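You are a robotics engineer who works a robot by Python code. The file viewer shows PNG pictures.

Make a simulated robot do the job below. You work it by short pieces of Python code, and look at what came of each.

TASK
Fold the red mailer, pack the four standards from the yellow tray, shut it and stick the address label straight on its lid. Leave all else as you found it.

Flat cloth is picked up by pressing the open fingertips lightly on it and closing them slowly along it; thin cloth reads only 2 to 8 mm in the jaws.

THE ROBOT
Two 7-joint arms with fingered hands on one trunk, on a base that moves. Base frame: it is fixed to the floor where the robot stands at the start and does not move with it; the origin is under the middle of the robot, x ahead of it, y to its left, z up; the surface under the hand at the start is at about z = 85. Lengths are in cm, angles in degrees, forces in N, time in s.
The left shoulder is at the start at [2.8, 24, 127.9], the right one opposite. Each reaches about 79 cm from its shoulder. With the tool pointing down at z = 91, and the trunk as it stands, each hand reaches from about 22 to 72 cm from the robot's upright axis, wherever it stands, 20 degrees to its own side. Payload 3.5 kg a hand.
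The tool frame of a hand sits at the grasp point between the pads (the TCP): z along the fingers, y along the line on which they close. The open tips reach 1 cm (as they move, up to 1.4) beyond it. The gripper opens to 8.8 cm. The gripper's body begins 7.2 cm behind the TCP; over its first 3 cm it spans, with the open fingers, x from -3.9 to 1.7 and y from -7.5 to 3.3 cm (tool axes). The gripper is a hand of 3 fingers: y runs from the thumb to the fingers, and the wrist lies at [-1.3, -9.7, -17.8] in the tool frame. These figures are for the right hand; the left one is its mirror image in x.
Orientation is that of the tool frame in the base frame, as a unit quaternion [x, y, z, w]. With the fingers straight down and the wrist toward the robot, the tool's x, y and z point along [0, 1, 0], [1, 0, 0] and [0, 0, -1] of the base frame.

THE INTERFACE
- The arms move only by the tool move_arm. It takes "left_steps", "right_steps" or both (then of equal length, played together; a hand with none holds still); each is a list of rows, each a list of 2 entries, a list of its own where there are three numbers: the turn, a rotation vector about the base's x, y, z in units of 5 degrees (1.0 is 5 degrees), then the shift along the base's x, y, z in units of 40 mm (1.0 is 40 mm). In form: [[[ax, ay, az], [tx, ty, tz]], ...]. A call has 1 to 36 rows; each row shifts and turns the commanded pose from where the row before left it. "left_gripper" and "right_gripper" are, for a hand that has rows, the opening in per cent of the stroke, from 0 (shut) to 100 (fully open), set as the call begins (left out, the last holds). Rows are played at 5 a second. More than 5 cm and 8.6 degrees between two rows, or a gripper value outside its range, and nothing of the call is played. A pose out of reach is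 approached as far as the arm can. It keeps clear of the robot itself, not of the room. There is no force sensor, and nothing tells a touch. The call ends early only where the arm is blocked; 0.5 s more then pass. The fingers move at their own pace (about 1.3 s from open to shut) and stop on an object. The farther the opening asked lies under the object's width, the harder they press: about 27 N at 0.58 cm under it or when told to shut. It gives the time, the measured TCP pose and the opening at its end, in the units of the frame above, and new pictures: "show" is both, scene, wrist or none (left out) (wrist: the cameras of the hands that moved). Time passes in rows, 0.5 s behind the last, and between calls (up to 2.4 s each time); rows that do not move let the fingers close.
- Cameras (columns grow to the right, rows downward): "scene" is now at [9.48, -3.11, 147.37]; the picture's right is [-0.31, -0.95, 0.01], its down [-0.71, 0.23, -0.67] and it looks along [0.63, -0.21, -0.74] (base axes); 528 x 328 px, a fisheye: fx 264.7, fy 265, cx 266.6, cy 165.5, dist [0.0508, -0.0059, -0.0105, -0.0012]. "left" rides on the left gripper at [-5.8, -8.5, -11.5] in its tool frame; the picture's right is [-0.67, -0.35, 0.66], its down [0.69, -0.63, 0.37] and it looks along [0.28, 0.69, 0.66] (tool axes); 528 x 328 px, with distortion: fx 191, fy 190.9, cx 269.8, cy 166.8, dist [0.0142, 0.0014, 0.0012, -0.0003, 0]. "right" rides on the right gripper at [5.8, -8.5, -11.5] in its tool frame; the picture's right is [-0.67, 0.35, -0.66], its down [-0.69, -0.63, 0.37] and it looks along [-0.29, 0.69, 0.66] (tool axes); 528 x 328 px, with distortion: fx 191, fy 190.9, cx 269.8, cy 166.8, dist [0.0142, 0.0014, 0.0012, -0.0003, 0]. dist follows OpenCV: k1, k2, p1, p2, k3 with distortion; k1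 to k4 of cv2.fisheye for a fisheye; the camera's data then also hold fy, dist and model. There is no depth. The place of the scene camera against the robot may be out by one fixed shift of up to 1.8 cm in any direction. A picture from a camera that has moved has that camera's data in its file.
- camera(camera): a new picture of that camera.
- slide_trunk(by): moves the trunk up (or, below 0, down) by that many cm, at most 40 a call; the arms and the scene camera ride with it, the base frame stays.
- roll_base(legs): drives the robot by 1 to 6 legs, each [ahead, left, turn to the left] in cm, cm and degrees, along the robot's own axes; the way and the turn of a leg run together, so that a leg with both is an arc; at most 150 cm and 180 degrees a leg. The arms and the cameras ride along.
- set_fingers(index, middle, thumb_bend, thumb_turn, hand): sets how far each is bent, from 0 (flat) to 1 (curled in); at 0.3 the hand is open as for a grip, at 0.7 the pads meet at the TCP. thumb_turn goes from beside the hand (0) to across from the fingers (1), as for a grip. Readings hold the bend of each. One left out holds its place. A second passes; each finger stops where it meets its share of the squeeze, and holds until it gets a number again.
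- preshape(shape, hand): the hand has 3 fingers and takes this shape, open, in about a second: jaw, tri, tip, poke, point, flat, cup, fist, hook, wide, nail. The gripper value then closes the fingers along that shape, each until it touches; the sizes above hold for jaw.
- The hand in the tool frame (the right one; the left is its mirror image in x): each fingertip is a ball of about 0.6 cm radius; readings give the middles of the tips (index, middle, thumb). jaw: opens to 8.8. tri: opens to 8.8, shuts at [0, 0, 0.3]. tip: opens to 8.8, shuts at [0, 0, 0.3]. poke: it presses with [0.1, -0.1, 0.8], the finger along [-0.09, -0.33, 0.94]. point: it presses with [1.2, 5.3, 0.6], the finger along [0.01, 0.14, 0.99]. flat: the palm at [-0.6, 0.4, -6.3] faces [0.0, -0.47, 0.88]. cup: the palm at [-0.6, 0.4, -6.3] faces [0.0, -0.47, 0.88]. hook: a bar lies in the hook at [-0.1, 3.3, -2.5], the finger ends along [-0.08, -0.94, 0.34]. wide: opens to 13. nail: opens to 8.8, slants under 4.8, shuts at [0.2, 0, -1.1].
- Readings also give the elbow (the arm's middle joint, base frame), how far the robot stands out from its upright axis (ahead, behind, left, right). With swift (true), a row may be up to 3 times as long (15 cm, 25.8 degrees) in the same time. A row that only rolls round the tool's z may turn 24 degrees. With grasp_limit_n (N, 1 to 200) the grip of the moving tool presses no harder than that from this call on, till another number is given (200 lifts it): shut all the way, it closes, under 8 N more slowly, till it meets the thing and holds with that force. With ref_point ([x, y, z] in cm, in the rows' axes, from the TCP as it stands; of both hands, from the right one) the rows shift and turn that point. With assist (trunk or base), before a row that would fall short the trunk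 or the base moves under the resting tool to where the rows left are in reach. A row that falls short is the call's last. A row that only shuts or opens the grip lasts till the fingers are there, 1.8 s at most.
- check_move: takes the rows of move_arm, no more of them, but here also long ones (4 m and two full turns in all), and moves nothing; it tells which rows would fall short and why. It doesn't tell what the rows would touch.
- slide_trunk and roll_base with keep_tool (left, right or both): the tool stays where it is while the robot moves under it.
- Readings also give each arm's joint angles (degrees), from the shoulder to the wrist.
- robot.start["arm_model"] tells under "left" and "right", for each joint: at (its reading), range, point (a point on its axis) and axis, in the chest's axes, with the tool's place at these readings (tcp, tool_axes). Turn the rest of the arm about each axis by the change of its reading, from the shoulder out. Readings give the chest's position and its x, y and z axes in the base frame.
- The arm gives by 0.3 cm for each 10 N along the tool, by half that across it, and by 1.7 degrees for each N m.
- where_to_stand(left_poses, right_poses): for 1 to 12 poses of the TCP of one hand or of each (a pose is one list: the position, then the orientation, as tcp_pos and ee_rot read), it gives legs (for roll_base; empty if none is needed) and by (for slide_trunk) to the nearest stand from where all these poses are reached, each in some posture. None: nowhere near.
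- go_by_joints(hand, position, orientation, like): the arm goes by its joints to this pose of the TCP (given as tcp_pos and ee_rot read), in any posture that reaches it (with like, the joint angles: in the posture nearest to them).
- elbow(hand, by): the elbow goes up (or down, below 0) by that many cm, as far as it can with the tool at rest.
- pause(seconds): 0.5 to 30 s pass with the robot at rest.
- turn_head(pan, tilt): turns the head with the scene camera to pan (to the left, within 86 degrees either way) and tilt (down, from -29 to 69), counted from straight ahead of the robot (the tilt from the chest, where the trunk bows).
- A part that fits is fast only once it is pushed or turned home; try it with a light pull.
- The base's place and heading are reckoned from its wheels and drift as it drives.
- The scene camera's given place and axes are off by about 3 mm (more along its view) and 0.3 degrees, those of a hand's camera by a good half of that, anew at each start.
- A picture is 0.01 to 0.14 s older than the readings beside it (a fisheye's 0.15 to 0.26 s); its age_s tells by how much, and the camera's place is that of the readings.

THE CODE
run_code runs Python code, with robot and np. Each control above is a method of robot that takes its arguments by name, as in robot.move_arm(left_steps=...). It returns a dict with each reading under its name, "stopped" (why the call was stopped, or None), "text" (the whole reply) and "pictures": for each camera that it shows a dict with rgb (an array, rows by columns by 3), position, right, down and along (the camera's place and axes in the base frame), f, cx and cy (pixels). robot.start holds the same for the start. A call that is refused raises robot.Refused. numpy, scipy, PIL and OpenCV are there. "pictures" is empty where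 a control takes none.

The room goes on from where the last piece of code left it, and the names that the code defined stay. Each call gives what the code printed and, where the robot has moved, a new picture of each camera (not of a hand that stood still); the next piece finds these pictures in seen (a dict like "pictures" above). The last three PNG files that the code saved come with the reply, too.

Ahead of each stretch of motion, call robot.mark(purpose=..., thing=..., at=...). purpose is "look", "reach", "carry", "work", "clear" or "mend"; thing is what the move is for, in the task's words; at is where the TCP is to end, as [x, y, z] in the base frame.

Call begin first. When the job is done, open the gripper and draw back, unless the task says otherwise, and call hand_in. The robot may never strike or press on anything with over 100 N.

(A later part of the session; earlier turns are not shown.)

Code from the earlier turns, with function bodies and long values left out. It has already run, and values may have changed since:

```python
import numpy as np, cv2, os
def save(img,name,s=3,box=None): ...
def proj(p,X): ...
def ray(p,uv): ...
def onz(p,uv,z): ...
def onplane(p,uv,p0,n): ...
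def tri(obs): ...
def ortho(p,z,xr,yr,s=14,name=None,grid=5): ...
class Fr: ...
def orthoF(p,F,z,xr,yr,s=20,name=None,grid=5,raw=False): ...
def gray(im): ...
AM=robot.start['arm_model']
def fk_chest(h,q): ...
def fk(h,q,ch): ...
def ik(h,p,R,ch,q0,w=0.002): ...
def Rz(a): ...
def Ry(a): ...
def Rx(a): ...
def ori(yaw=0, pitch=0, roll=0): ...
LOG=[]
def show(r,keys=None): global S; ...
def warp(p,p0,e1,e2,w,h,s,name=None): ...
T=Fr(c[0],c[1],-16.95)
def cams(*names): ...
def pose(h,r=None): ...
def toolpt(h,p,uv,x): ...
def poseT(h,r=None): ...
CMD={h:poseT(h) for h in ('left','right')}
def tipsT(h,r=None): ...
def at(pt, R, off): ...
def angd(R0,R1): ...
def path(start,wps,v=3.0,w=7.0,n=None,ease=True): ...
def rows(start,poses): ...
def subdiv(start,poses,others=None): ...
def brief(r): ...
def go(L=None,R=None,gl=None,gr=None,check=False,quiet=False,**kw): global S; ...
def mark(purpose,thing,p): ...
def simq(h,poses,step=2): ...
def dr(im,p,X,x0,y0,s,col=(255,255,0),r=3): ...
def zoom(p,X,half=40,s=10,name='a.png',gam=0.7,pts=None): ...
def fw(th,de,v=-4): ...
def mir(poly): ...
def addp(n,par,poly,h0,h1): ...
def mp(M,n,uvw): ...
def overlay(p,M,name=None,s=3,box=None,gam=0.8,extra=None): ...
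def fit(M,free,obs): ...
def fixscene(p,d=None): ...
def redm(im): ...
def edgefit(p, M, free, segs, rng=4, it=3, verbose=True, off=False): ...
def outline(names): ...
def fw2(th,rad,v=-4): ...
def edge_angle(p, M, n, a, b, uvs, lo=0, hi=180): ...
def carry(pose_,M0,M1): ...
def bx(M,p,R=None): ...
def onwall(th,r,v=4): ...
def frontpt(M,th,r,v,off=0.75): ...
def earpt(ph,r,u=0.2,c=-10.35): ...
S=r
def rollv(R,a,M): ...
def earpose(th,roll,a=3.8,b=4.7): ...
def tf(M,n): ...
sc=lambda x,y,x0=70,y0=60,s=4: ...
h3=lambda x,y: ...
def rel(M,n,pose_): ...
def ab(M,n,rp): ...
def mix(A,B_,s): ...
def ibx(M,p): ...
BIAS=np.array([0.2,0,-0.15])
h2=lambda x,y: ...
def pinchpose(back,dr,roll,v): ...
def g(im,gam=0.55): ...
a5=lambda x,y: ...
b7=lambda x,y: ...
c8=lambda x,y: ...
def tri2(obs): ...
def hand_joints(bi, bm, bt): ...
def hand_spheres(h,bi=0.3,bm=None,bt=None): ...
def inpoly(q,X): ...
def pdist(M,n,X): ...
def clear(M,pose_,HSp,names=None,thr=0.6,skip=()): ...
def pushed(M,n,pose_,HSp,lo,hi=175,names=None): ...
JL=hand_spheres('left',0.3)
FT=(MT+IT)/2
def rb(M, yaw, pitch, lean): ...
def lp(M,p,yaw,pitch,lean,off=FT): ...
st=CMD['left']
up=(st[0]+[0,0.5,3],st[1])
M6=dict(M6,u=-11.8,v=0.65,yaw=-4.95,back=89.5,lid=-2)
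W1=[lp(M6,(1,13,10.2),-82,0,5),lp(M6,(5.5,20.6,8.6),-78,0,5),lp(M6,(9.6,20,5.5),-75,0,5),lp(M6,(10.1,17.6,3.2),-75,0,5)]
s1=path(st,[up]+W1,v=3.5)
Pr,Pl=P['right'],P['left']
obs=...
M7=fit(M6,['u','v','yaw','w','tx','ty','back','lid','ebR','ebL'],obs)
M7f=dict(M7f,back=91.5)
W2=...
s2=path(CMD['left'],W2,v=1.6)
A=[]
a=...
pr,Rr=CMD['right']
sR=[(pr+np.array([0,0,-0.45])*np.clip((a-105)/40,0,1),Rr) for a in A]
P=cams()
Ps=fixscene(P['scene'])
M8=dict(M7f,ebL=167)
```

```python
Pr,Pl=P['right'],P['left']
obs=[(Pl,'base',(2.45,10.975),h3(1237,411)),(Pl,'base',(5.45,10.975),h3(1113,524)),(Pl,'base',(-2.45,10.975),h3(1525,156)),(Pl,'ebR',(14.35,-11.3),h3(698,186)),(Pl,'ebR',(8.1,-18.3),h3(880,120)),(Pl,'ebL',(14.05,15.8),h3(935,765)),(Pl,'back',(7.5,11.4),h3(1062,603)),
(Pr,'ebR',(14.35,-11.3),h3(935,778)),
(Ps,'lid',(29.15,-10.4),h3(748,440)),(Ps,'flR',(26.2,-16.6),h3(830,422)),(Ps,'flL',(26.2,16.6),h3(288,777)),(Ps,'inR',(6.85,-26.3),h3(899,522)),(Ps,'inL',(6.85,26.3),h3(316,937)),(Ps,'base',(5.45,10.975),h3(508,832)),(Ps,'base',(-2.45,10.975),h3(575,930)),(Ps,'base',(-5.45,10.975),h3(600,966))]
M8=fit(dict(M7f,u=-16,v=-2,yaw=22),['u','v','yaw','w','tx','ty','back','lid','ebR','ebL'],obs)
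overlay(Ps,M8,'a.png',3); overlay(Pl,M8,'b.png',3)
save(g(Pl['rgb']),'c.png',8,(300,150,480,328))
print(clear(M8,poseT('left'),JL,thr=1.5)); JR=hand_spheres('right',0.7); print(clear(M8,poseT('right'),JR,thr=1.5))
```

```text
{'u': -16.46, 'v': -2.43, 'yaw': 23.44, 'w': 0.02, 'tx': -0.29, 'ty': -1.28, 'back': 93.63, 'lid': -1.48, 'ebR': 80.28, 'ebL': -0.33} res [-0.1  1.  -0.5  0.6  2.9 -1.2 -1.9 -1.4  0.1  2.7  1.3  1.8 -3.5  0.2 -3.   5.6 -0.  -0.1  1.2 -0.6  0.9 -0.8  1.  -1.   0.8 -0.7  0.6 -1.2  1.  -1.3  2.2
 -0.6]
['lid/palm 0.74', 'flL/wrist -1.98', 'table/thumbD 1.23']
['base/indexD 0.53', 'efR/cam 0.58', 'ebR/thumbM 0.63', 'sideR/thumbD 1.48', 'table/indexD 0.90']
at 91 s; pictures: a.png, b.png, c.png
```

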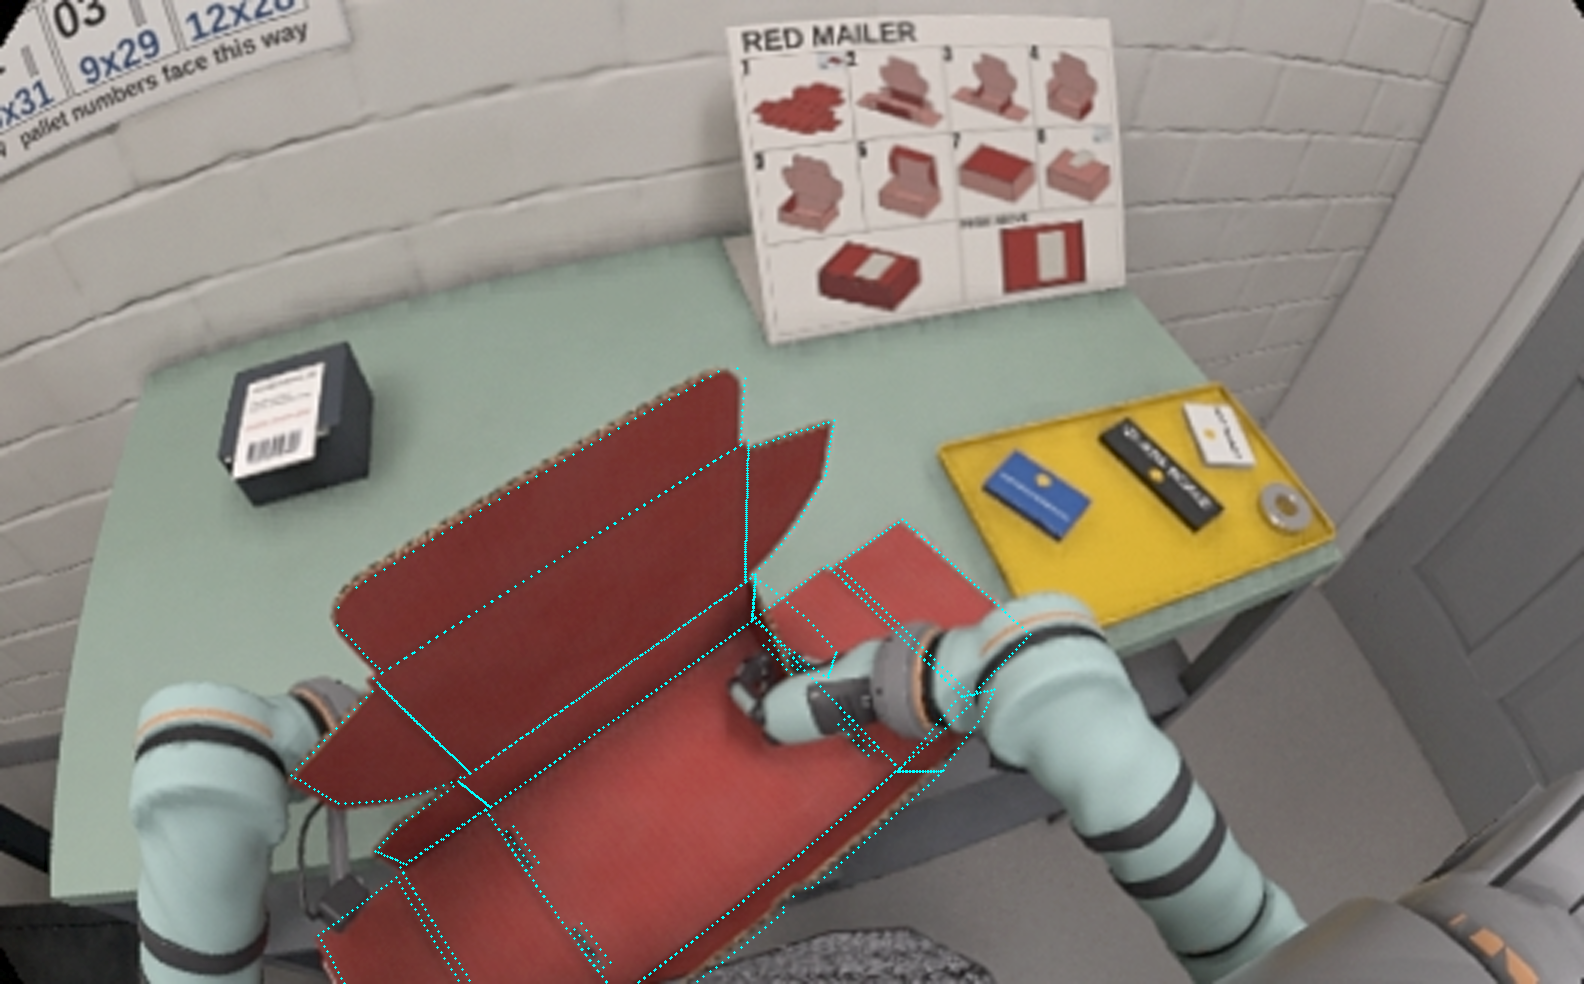

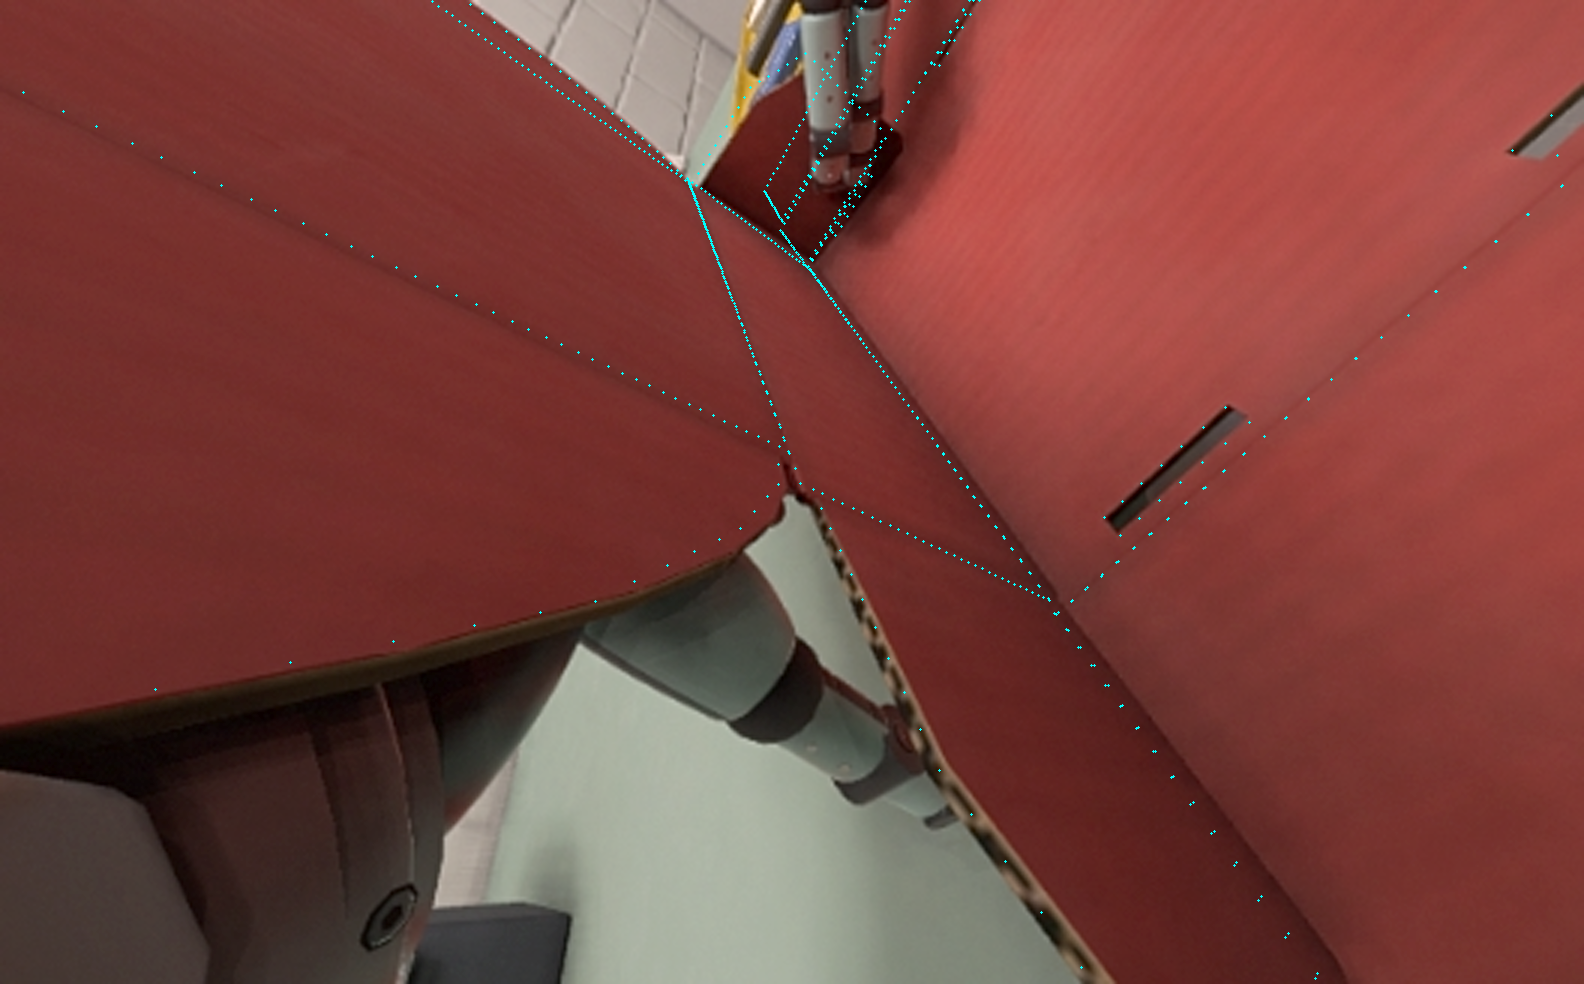

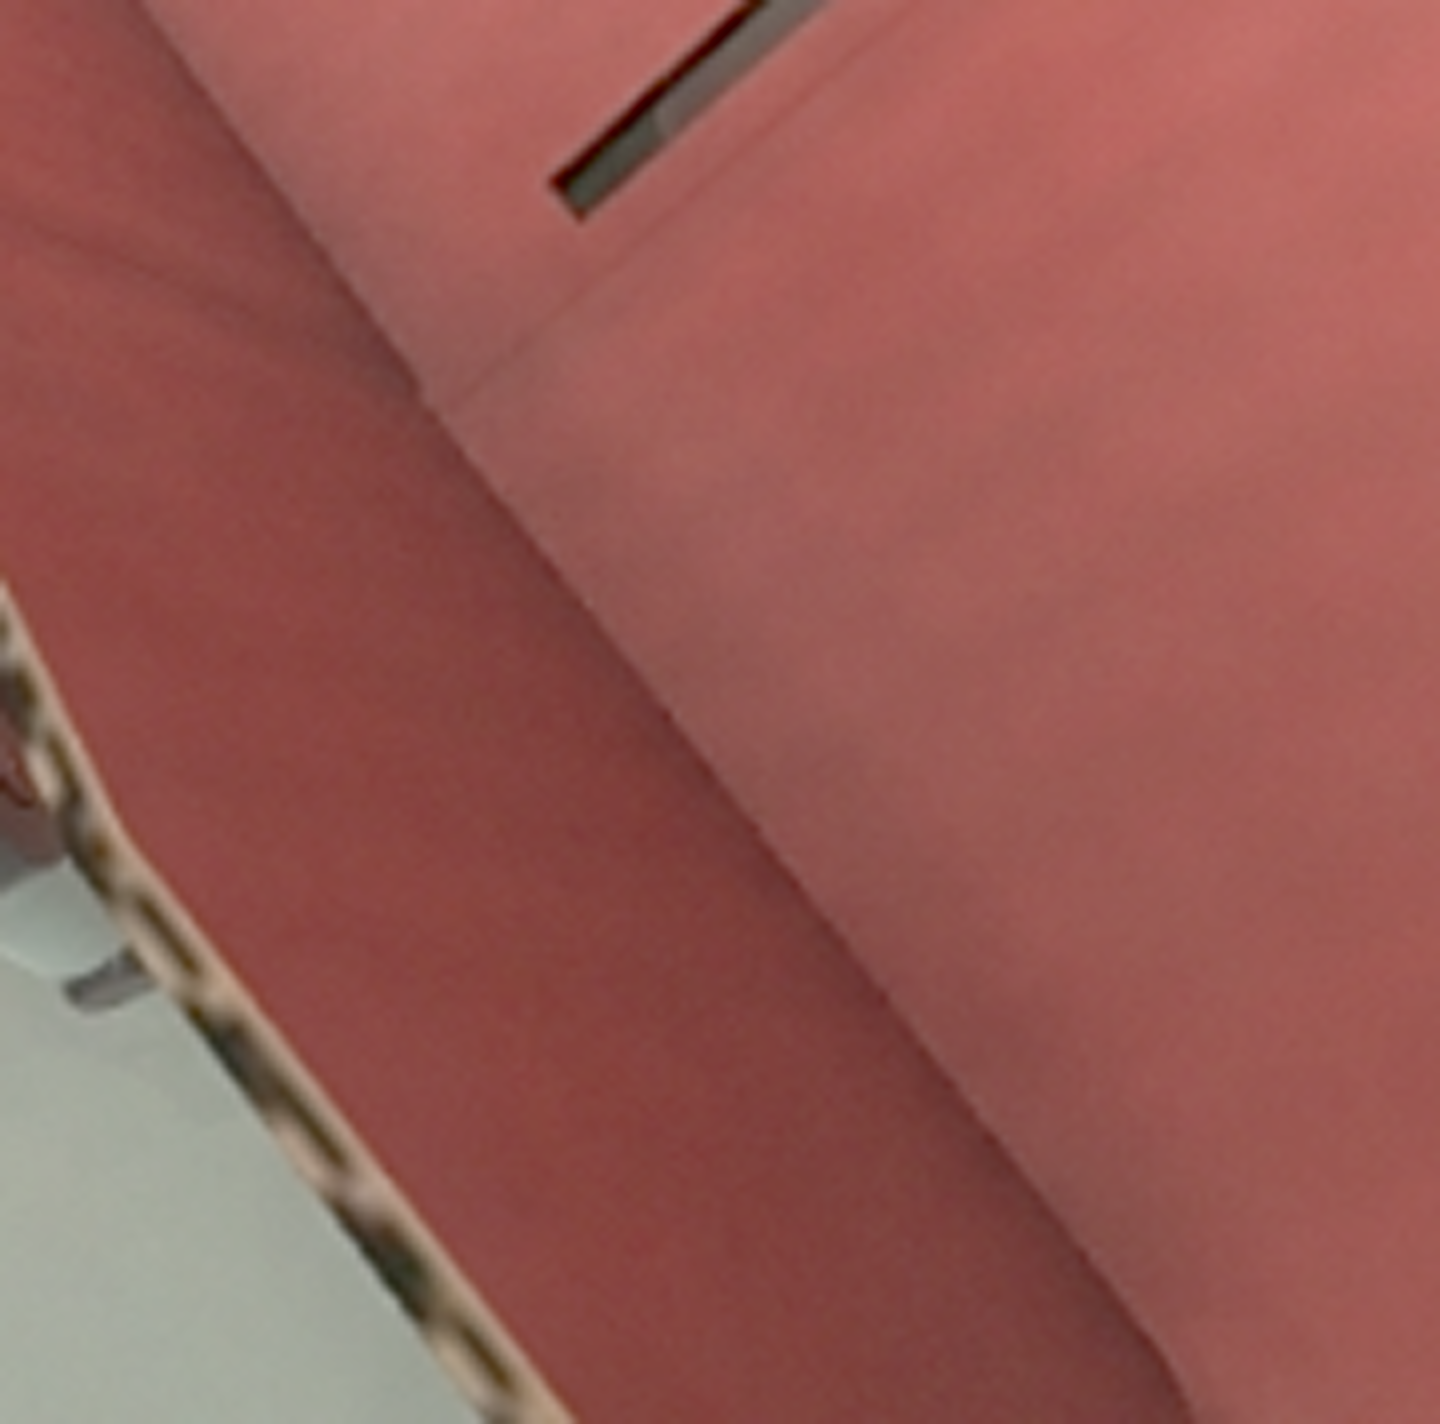

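```python
M8f=dict(M8,w=0.05,tx=0,ty=0,back=92.5,front=68,efR=20)
J5=hand_spheres('left',0.5); F5=np.array([0.18,2.8,0.38])
pl,Rl=CMD['left']
print('now',ibx(M8f,pl+Rl@F5),ibx(M8f,pl+Rl@FT))
def lq(M,p,yaw,pitch,lean): return lp(M,p,yaw,pitch,lean,F5)
def Mturn(y,piv):
    m=dict(M8f,yaw=y); c=np.r_[piv,0]-Rz(y)@np.array([7.5,-11.3,0]); m['u'],m['v']=c[:2]; return m
piv0=bx(M8f,(7.5,-11.3,0))[:2]; piv1=np.array([-5.35,-10.7]); print(piv0)
W=[lq(M8f,(12.3,9,3.2),-92,2,9),lq(M8f,(11.5,16,3.2),-96,4,4),lq(M8f,(10,20,3.0),-98,5,2),lq(M8f,(7.5,20.8,2.8),-100,5,0),lq(M8f,(5.3,19.5,2.5),-100,4,0),lq(M8f,(5.2,16.6,2.2),-98,2,0)]
s1=path(CMD['left'],W,v=3)
for p in s1: print(ibx(M8f,p[0]+p[1]@F5).round(1),clear(M8f,p,J5,thr=0.8))
ys=np.linspace(23.4,-2.5,5)[1:]
Ms=[Mturn(y,piv0+(piv1-piv0)*(23.4-y)/25.9) for y in ys]
W2=[lq(m,(6.0,16.2,2.0),-96+3*i,0,0) for i,m in enumerate(Ms)]
for m,p in zip(Ms,W2): print(clear(m,p,J5,thr=0.8))
s2=path(W[-1],W2,v=1.8)
simq('left',s1+s2,2)
print(Ms[-1])
```

```text
now [12.02  5.78  2.49] [12.05  3.65  2.9 ]
[-5.09 -9.82]
[12.2  7.4  3. ] ['flL/wrist -0.71']
[12.3  9.4  3.2] []
[12.2 12.   3.2] []
[11.7 15.2  3.2] []
[10.9 18.8  3.1] []
[ 8.4 20.6  2.9] []
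[ 5.9 20.2  2.6] ['ebL/middleP 0.47']
[ 5.  18.5  2.4] ['ebL/middleP 0.78']
[ 5.2 16.6  2.2] ['ebL/middleP 0.49']
['ebL/middleP -0.33']
['ebL/middleP -0.37']
['ebL/middleP -0.40']
['ebL/middleP -0.44']
1 [  14.   29.  -16.  133.   81. -105.    7.] err 0.00 elbow [-34.  38.   6.] wrist [-15.  23.  21.]
3 [   6.   36.   -6.  134.   96. -103.   -2.] err 0.00 elbow [-38.  42.   8.] wrist [-16.  29.  21.]
5 [  -4.   40.    3.  136.  107. -103.  -11.] err 0.00 elbow [-44.  44.   9.] wrist [-19.  34.  20.]
7 [  -5.   38.   -4.  142.  100. -104.   -4.] err 0.00 elbow [-44.  43.   8.] wrist [-21.  30.  20.]
9 [   1.   37.   -8.  139.   98. -106.    1.] err 0.00 elbow [-41.  42.   8.] wrist [-20.  28.  20.]
11 [   7.   39.   -9.  133.  102. -107.   -1.] err 0.00 elbow [-38.  43.   8.] wrist [-16.  28.  20.]
13 [  14.   39.  -10.  124.  107. -109.   -7.] err 0.00 elbow [-34.  43.   9.] wrist [-12.  29.  20.]
15 [  21.   39.  -11.  115.  111. -111.  -11.] err 0.00 elbow [-31.  42.  10.] wrist [-7. 29. 20.]
17 [  25.   38.  -12.  109.  113. -113.  -15.] err 0.00 elbow [-29.  41.  10.] wrist [-5. 29. 20.]
{'u': np.float64(-12.349962584635637), 'v': np.float64(0.9163903091150143), 'yaw': np.float64(-2.5), 'front': 68, 'back': 92.5, 'lid': -1.4779148971143474, 'tuck': 2.8037052387184573, 'efL': 0.0, 'ebL': -0.3258630037303397, 'sideL': 0.0, 'spL': 0.0, 'inL': 0.0, 'flL': 0.0, 'efR': 20, 'ebR': 80.28092902420485, 'sideR': 0.0, 'spR': 0.0, 'inR': 0.0, 'flR': 0.0, 'w': 0.05, 'tx': 0, 'ty': 0}
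at 91 s; pictures: none, as the robot has not moved
```

```python
W=[lq(M8f,(12.3,9,3.2),-92,2,9),lq(M8f,(11.5,16,3.2),-96,4,4),lq(M8f,(10,20,3.0),-98,5,3),lq(M8f,(7.5,20.8,2.8),-100,5,4),lq(M8f,(5.3,19.6,2.5),-100,4,6),lq(M8f,(5.2,16.8,2.2),-98,2,6)]
W2=[lq(m,(6.1,16.2,1.9),-96+3*i,0,7) for i,m in enumerate(Ms)]
for m,p in zip(Ms,W2): print(clear(m,p,J5,thr=0.8))
s1=path(CMD['left'],W,v=3); s2=path(W[-1],W2,v=1.8)
pr,Rr=CMD['right']
sR=[(pr,Rr)]*(len(s1)-2)+[(pr+[0,0,0.2],Rr),(pr+[0,0,0.4],Rr)]
mark('mend','red mailer: turn it back onto the table',s2[-1][0])
go(L=s1+s2,R=sR,gl=50)
P=cams(); Ps=fixscene(P['scene'])
M9=dict(Ms[-1],efR=8,ebR=96)
overlay(Ps,M9,'a.png',3); overlay(P['left'],M9,'b.png',3); overlay(P['right'],M9,'c.png',3)
```

```text
['ebL/middleD -0.05']
['ebL/middleD -0.05']
['ebL/middleD -0.05']
['ebL/middleP -0.09']
t 92.9 stopped: None
left tcp [-20.04  20.99   2.8 ] err [-14.24   1.36   0.56] ang 13.4 gap 4.37 q [-10.  42.   0. 144.  99. -97. -12.]
    tips [[-19.85, 18.2, 2.71], [-18.53, 18.51, 2.66], [-20.67, 23.73, 2.5]] bend [0.5, 0.49, 0.5, 1.0]
right tcp [-9.76 -9.81  2.1 ] err [-0.07 -0.03  0.26] ang 0.3 gap 0.02 q [ -4.  20. -17. 136.  63. -78. -66.]
    tips [[-9.88, -9.75, 1.59], [-9.31, -9.66, 2.86], [-9.49, -10.67, 1.96]] bend [0.71, 0.73, 0.68, 1.0]
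at 93 s; pictures: scene, left, a.png, b.png, c.png
```

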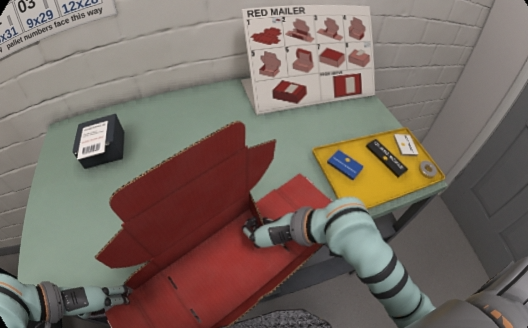

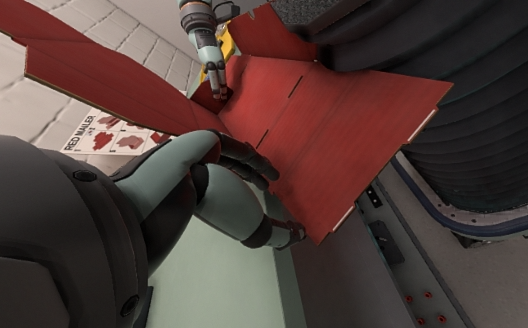

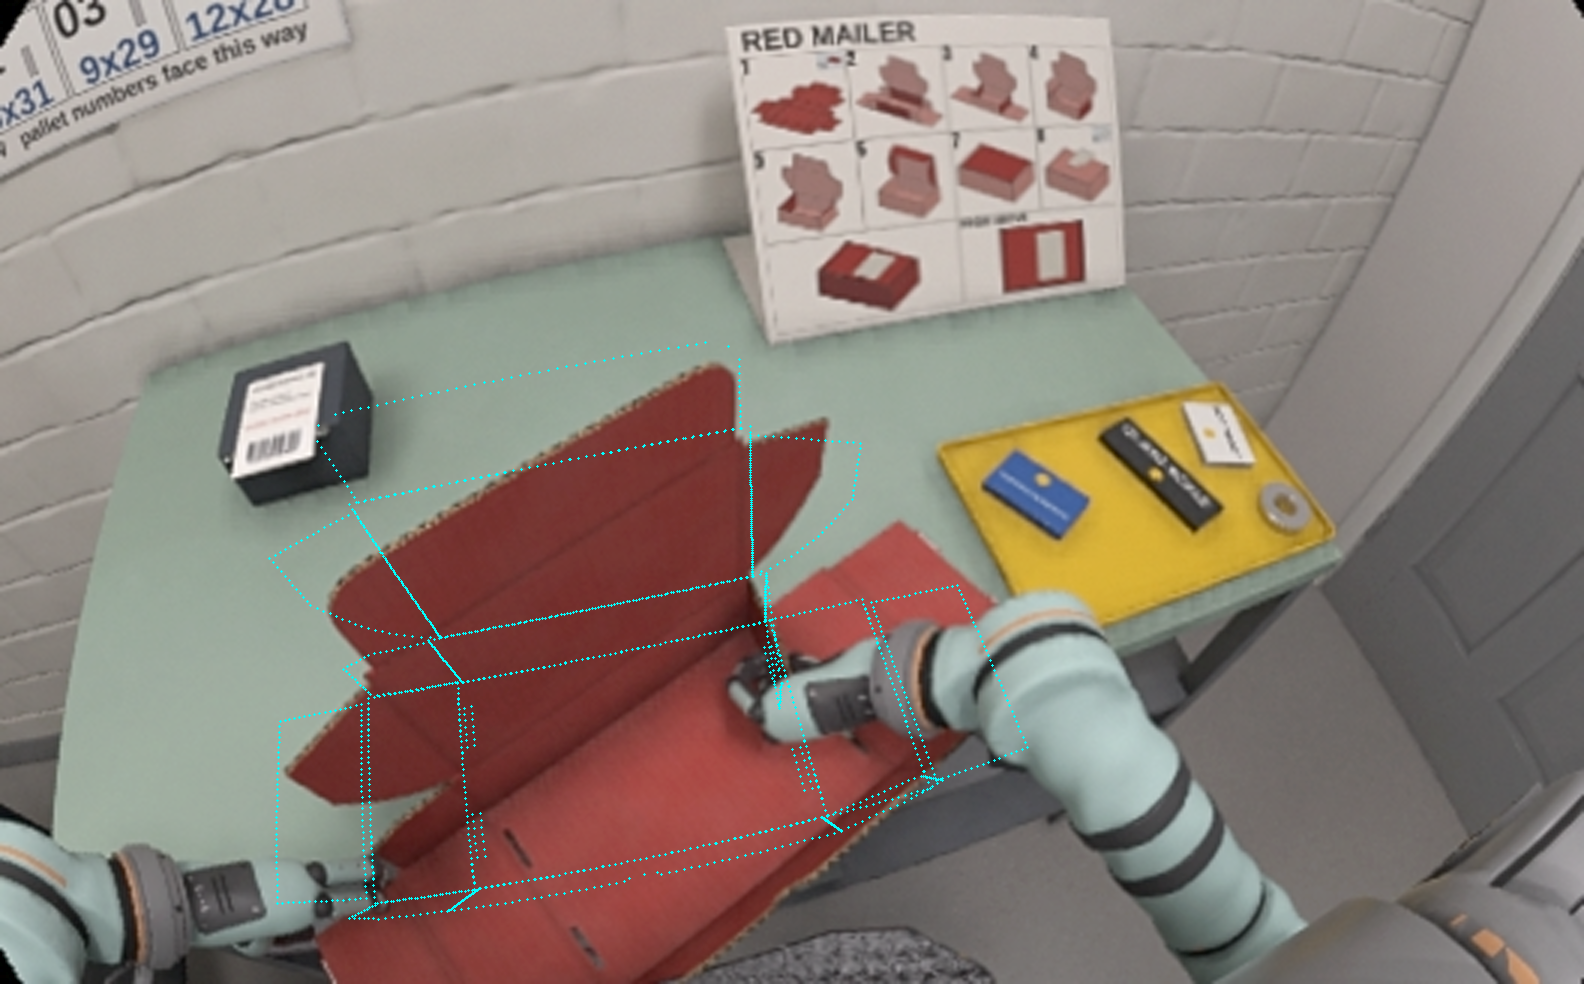

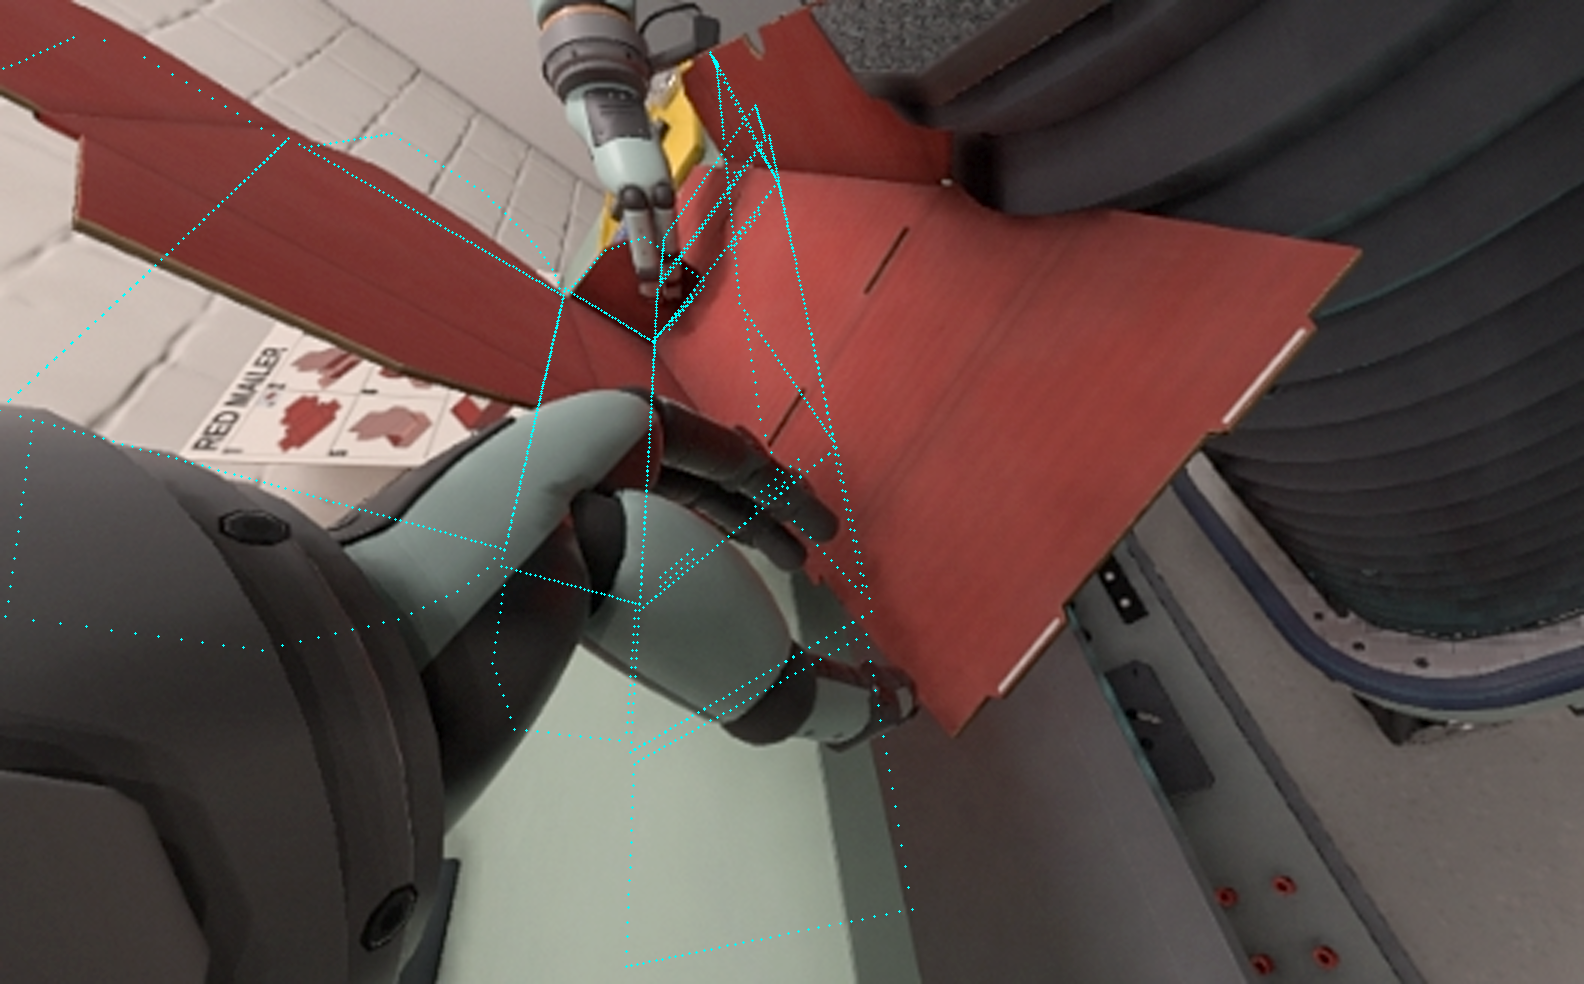

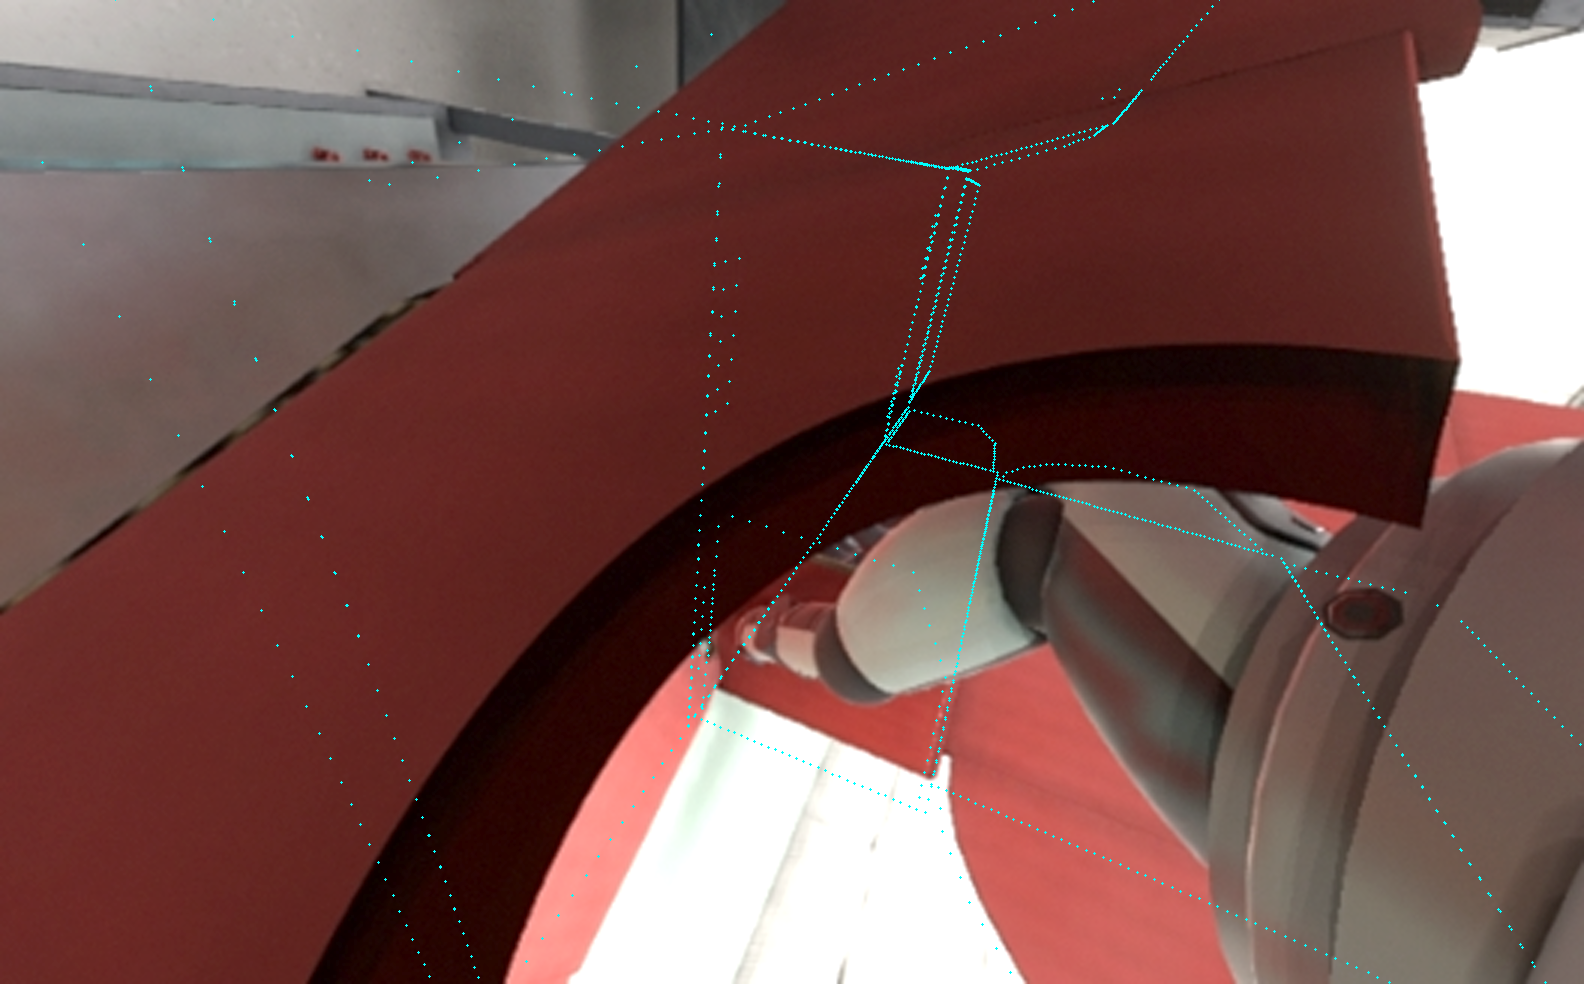

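```python
print(S['text'])
for i,p in enumerate(s1): print(i,p[0],round(angd(p[1],poseT('left')[1]),1))
print(AM['left']['range'])
```

```text
t: 92.9
left_tcp_pos: [39.94, -6.18, 87.8]
left_ee_rot: [0.998, -0.029, 0.045, 0.029]
left_finger_gap: 4.37
left_shape: jaw
left_bend: [0.5, 0.49, 0.5, 1.0]
left_fingertips: [[-0.48, 2.75, 0.2], [0.86, 2.76, 0.37], [0.01, -2.82, 0.15]]
left_joint angles: [-9.8, 41.8, 0.5, 144.1, 98.6, -97.4, -11.7]
left_elbow: [21.42, 23.99, 95.07]
left hand out of reach, approached as far as the arm can: row 8 (row 8: joint 4 at its end (1 is at the shoulder); short by 1.6 cm and 1.0 degrees)
right_tcp_pos: [40.79, -38.64, 87.1]
right_ee_rot: [0.047, 0.906, -0.04, 0.418]
right_finger_gap: 0.02
right_shape: jaw
right_bend: [0.71, 0.73, 0.68, 1.0]
right_fingertips: [[0.45, 0.09, 0.25], [-0.89, 0.04, -0.13], [0.05, -0.89, 0.2]]
right_joint angles: [-4.1, 19.6, -17.3, 136.3, 62.6, -77.7, -66.5]
right_elbow: [0.88, -50.85, 88.7]
left joints allow a turn about the tool's z of: [190.0, 0.0]
right joints allow a turn about the tool's z of: [60.0, -230.0]
trunk travel left (down, up): [-25.2, 20.2]
robot x, y, heading: [9.07, -18.56, -16.8]
stands out: [37.6, 26.4, 51.8, 39.8]
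chest position: [9.32, -18.51, 117.57]
chest axes: [[0.9519, -0.2861, -0.1101], [0.2878, 0.9577, -0.0004], [0.1055, -0.0313, 0.9939]]
head pan, tilt: [-18.1, 46.3]
0 [-9.52 11.69  3.14] 11.5
1 [-10.11  13.59   3.47] 8.5
2 [-11.19  16.01   3.45] 6.3
3 [-12.83  18.77   3.41] 4.2
4 [-14.88  21.78   3.27] 3.2
5 [-17.65  22.48   3.04] 2.2
6 [-19.91  21.27   2.81] 0.5
7 [-20.14  19.36   2.62] 1.3
8 [-19.32  17.7    2.5 ] 2.8
[[-66.0, 170.0], [-23.0, 147.0], [-147.0, 147.0], [2.0, 144.0], [-164.0, 164.0], [-164.0, 164.0], [-172.0, 172.0]]
at 93 s; pictures: none, as the robot has not moved
```

```python
import re
def go(L=None,R=None,gl=None,gr=None,check=False,quiet=False,**kw):
    global S
    n=max(len(L or []),len(R or []))
    seq={}
    for h,x in (('left',L),('right',R)):
        if x: seq[h]=list(x)+[x[-1]]*(n-len(x))
    rr={h:rows(CMD[h],seq[h]) for h in seq}
    for h in rr:
        a=np.array(rr[h]); mt=np.linalg.norm(a[:,1],axis=1).max()*4; mr=np.linalg.norm(a[:,0],axis=1).max()*5
        if check: print(h,n,'rows; max step %.1f cm %.1f deg'%(mt,mr))
        assert mt<=5 and mr<=8.6,(h,mt,mr)
    if check:
        k=max(1,int(np.ceil(n/36)))
        idx=list(range(k-1,n,k))
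        if idx[-1]!=n-1: idx[-1]=n-1
        r=robot.check_move(**{h+'_steps':rows(CMD[h],[seq[h][i] for i in idx]) for h in seq}); print(r['text']); return r
    for i in range(0,n,36):
        a={h+'_steps':rr[h][i:i+36] for h in rr}
        if i==0:
            if gl is not None: a['left_gripper']=gl
            if gr is not None: a['right_gripper']=gr
        r=robot.move_arm(**a,**kw); S=r; LOG.append(r)
        for h in seq: CMD[h]=(np.array(seq[h][min(i+35,n-1)][0],float),seq[h][min(i+35,n-1)][1])
        m=re.search(r'(left|right) hand out of reach.*?row (\d+).*',r['text'])
        if m:
            print('SHORT:',m.group(0)); k=i+int(m.group(2))-1
            for h in seq: CMD[h]=(np.array(seq[h][k][0],float),seq[h][k][1])
            p,Q=poseT(m.group(1),r); CMD[m.group(1)]=(p+BIAS,Q); break
        if r['stopped']: print(r['text']); break
    if not quiet: brief(r)
    return r
p,Q=poseT('left'); CMD['left']=(p+np.array([0.15,-0.1,-0.15]),Q); CMD['right']=(pr+np.array([0,0,0.2]),Rr)
W=[lq(M8f,(5.5,19,3.1),-101,9,4),lq(M8f,(5.7,17.0,3.2),-102,14,4)]
W2=[lq(m,(6.1,16.4,w),y,pt,7) for m,w,y,pt in zip(Ms,(3.0,2.5,2.1,1.9),(-99,-95,-91,-87),(12,7,3,0))]
for m,p in zip([M8f]*2+Ms,W+W2): print(clear(m,p,J5,thr=0.8))
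s2=path(CMD['left'],W+W2,v=1.7,w=4)
simq('left',s2,1)
go(L=s2,check=True)
```

```text
['ebL/middleM 0.52']
['ebL/middleM 0.21']
['ebL/middleD -0.10']
['ebL/middleD -0.08']
['ebL/middleD -0.06']
['ebL/middleP -0.09']
0 [ -9.  41.  -0. 142. 100. -97. -13.] err 0.00 elbow [-46.  44.  10.] wrist [-23.  32.  20.]
1 [ -9.  40.   0. 141. 102. -96. -15.] err 0.00 elbow [-46.  44.   9.] wrist [-22.  32.  19.]
2 [ -8.  38.  -1. 140. 102. -95. -18.] err 0.00 elbow [-46.  43.   9.] wrist [-22.  31.  19.]
3 [ -6.  36.  -1. 138. 103. -94. -20.] err 0.00 elbow [-45.  42.   8.] wrist [-21.  31.  18.]
4 [ -3.  37.  -2. 135. 104. -95. -21.] err 0.00 elbow [-43.  43.   8.] wrist [-19.  31.  18.]
5 [  2.  38.  -3. 131. 105. -97. -22.] err 0.00 elbow [-41.  43.   8.] wrist [-17.  31.  19.]
6 [  6.  39.  -5. 128. 105. -99. -21.] err 0.00 elbow [-38.  43.   9.] wrist [-15.  31.  19.]
7 [  11.   40.   -7.  124.  105. -100.  -20.] err 0.00 elbow [-36.  43.   9.] wrist [-12.  31.  19.]
8 [  14.   40.   -9.  121.  106. -102.  -20.] err 0.00 elbow [-34.  43.  10.] wrist [-11.  30.  20.]
9 [  17.   40.  -10.  118.  106. -103.  -21.] err 0.00 elbow [-33.  43.  10.] wrist [-9. 30. 20.]
10 [  20.   40.  -11.  116.  106. -104.  -21.] err 0.00 elbow [-32.  43.  10.] wrist [-8. 30. 20.]
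11 [  22.   40.  -12.  114.  106. -105.  -21.] err 0.00 elbow [-31.  42.  10.] wrist [-7. 30. 20.]
left 12 rows; max step 2.1 cm 3.1 deg
every row is in reach
left fingertips at the last pose, as now bent (base frame): [[52.0, -14.0, 87.1], [53.3, -14.4, 87.3], [54.0, -8.7, 87.3]]
at 93 s; pictures: scene
```

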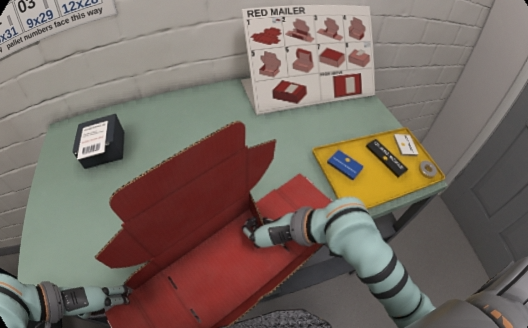

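```python
p,Q=s2[-1]; exp=T.w(p+np.array(S['left_fingertips'])@Q.T); got=np.array([[52.0,-14.0,87.1],[53.3,-14.4,87.3],[54.0,-8.7,87.3]])
d=T.R.T@(got-exp).mean(0); print(exp.round(2),d)
pr,Rr=CMD['right']
mark('mend','red mailer: turn it back onto the table',s2[-1][0])
go(L=s2,R=[(pr+[0,0,0.2],Rr)])
P=cams(); Ps=fixscene(P['scene'])
overlay(Ps,M9,'a.png',3); overlay(P['left'],M9,'b.png',3); overlay(P['right'],M9,'c.png',3)
```

```text
[[ 52.02 -13.95  87.  ]
 [ 53.31 -14.35  86.99]
 [ 54.06  -8.75  87.07]] [-0.03 -0.03  0.21]
t 95.8 stopped: None
left tcp [-5.76 19.92  2.41] err [0.03 0.09 0.17] ang 0.2 gap 4.36 q [  22.   42.  -13.  114.  107. -103.  -22.]
    tips [[-6.19, 17.17, 2.18], [-4.77, 17.17, 2.31], [-5.76, 22.81, 2.17]] bend [0.5, 0.5, 0.5, 1.0]
right tcp [-9.86 -9.75  2.22] err [-0.17  0.02  0.38] ang 0.4 gap 0.02 q [ -4.  20. -17. 136.  63. -78. -66.]
    tips [[-10.05, -9.56, 1.71], [-9.4, -9.61, 2.98], [-9.68, -10.54, 2.08]] bend [0.7, 0.73, 0.68, 1.0]
at 96 s; pictures: scene, left, a.png, b.png, c.png
```

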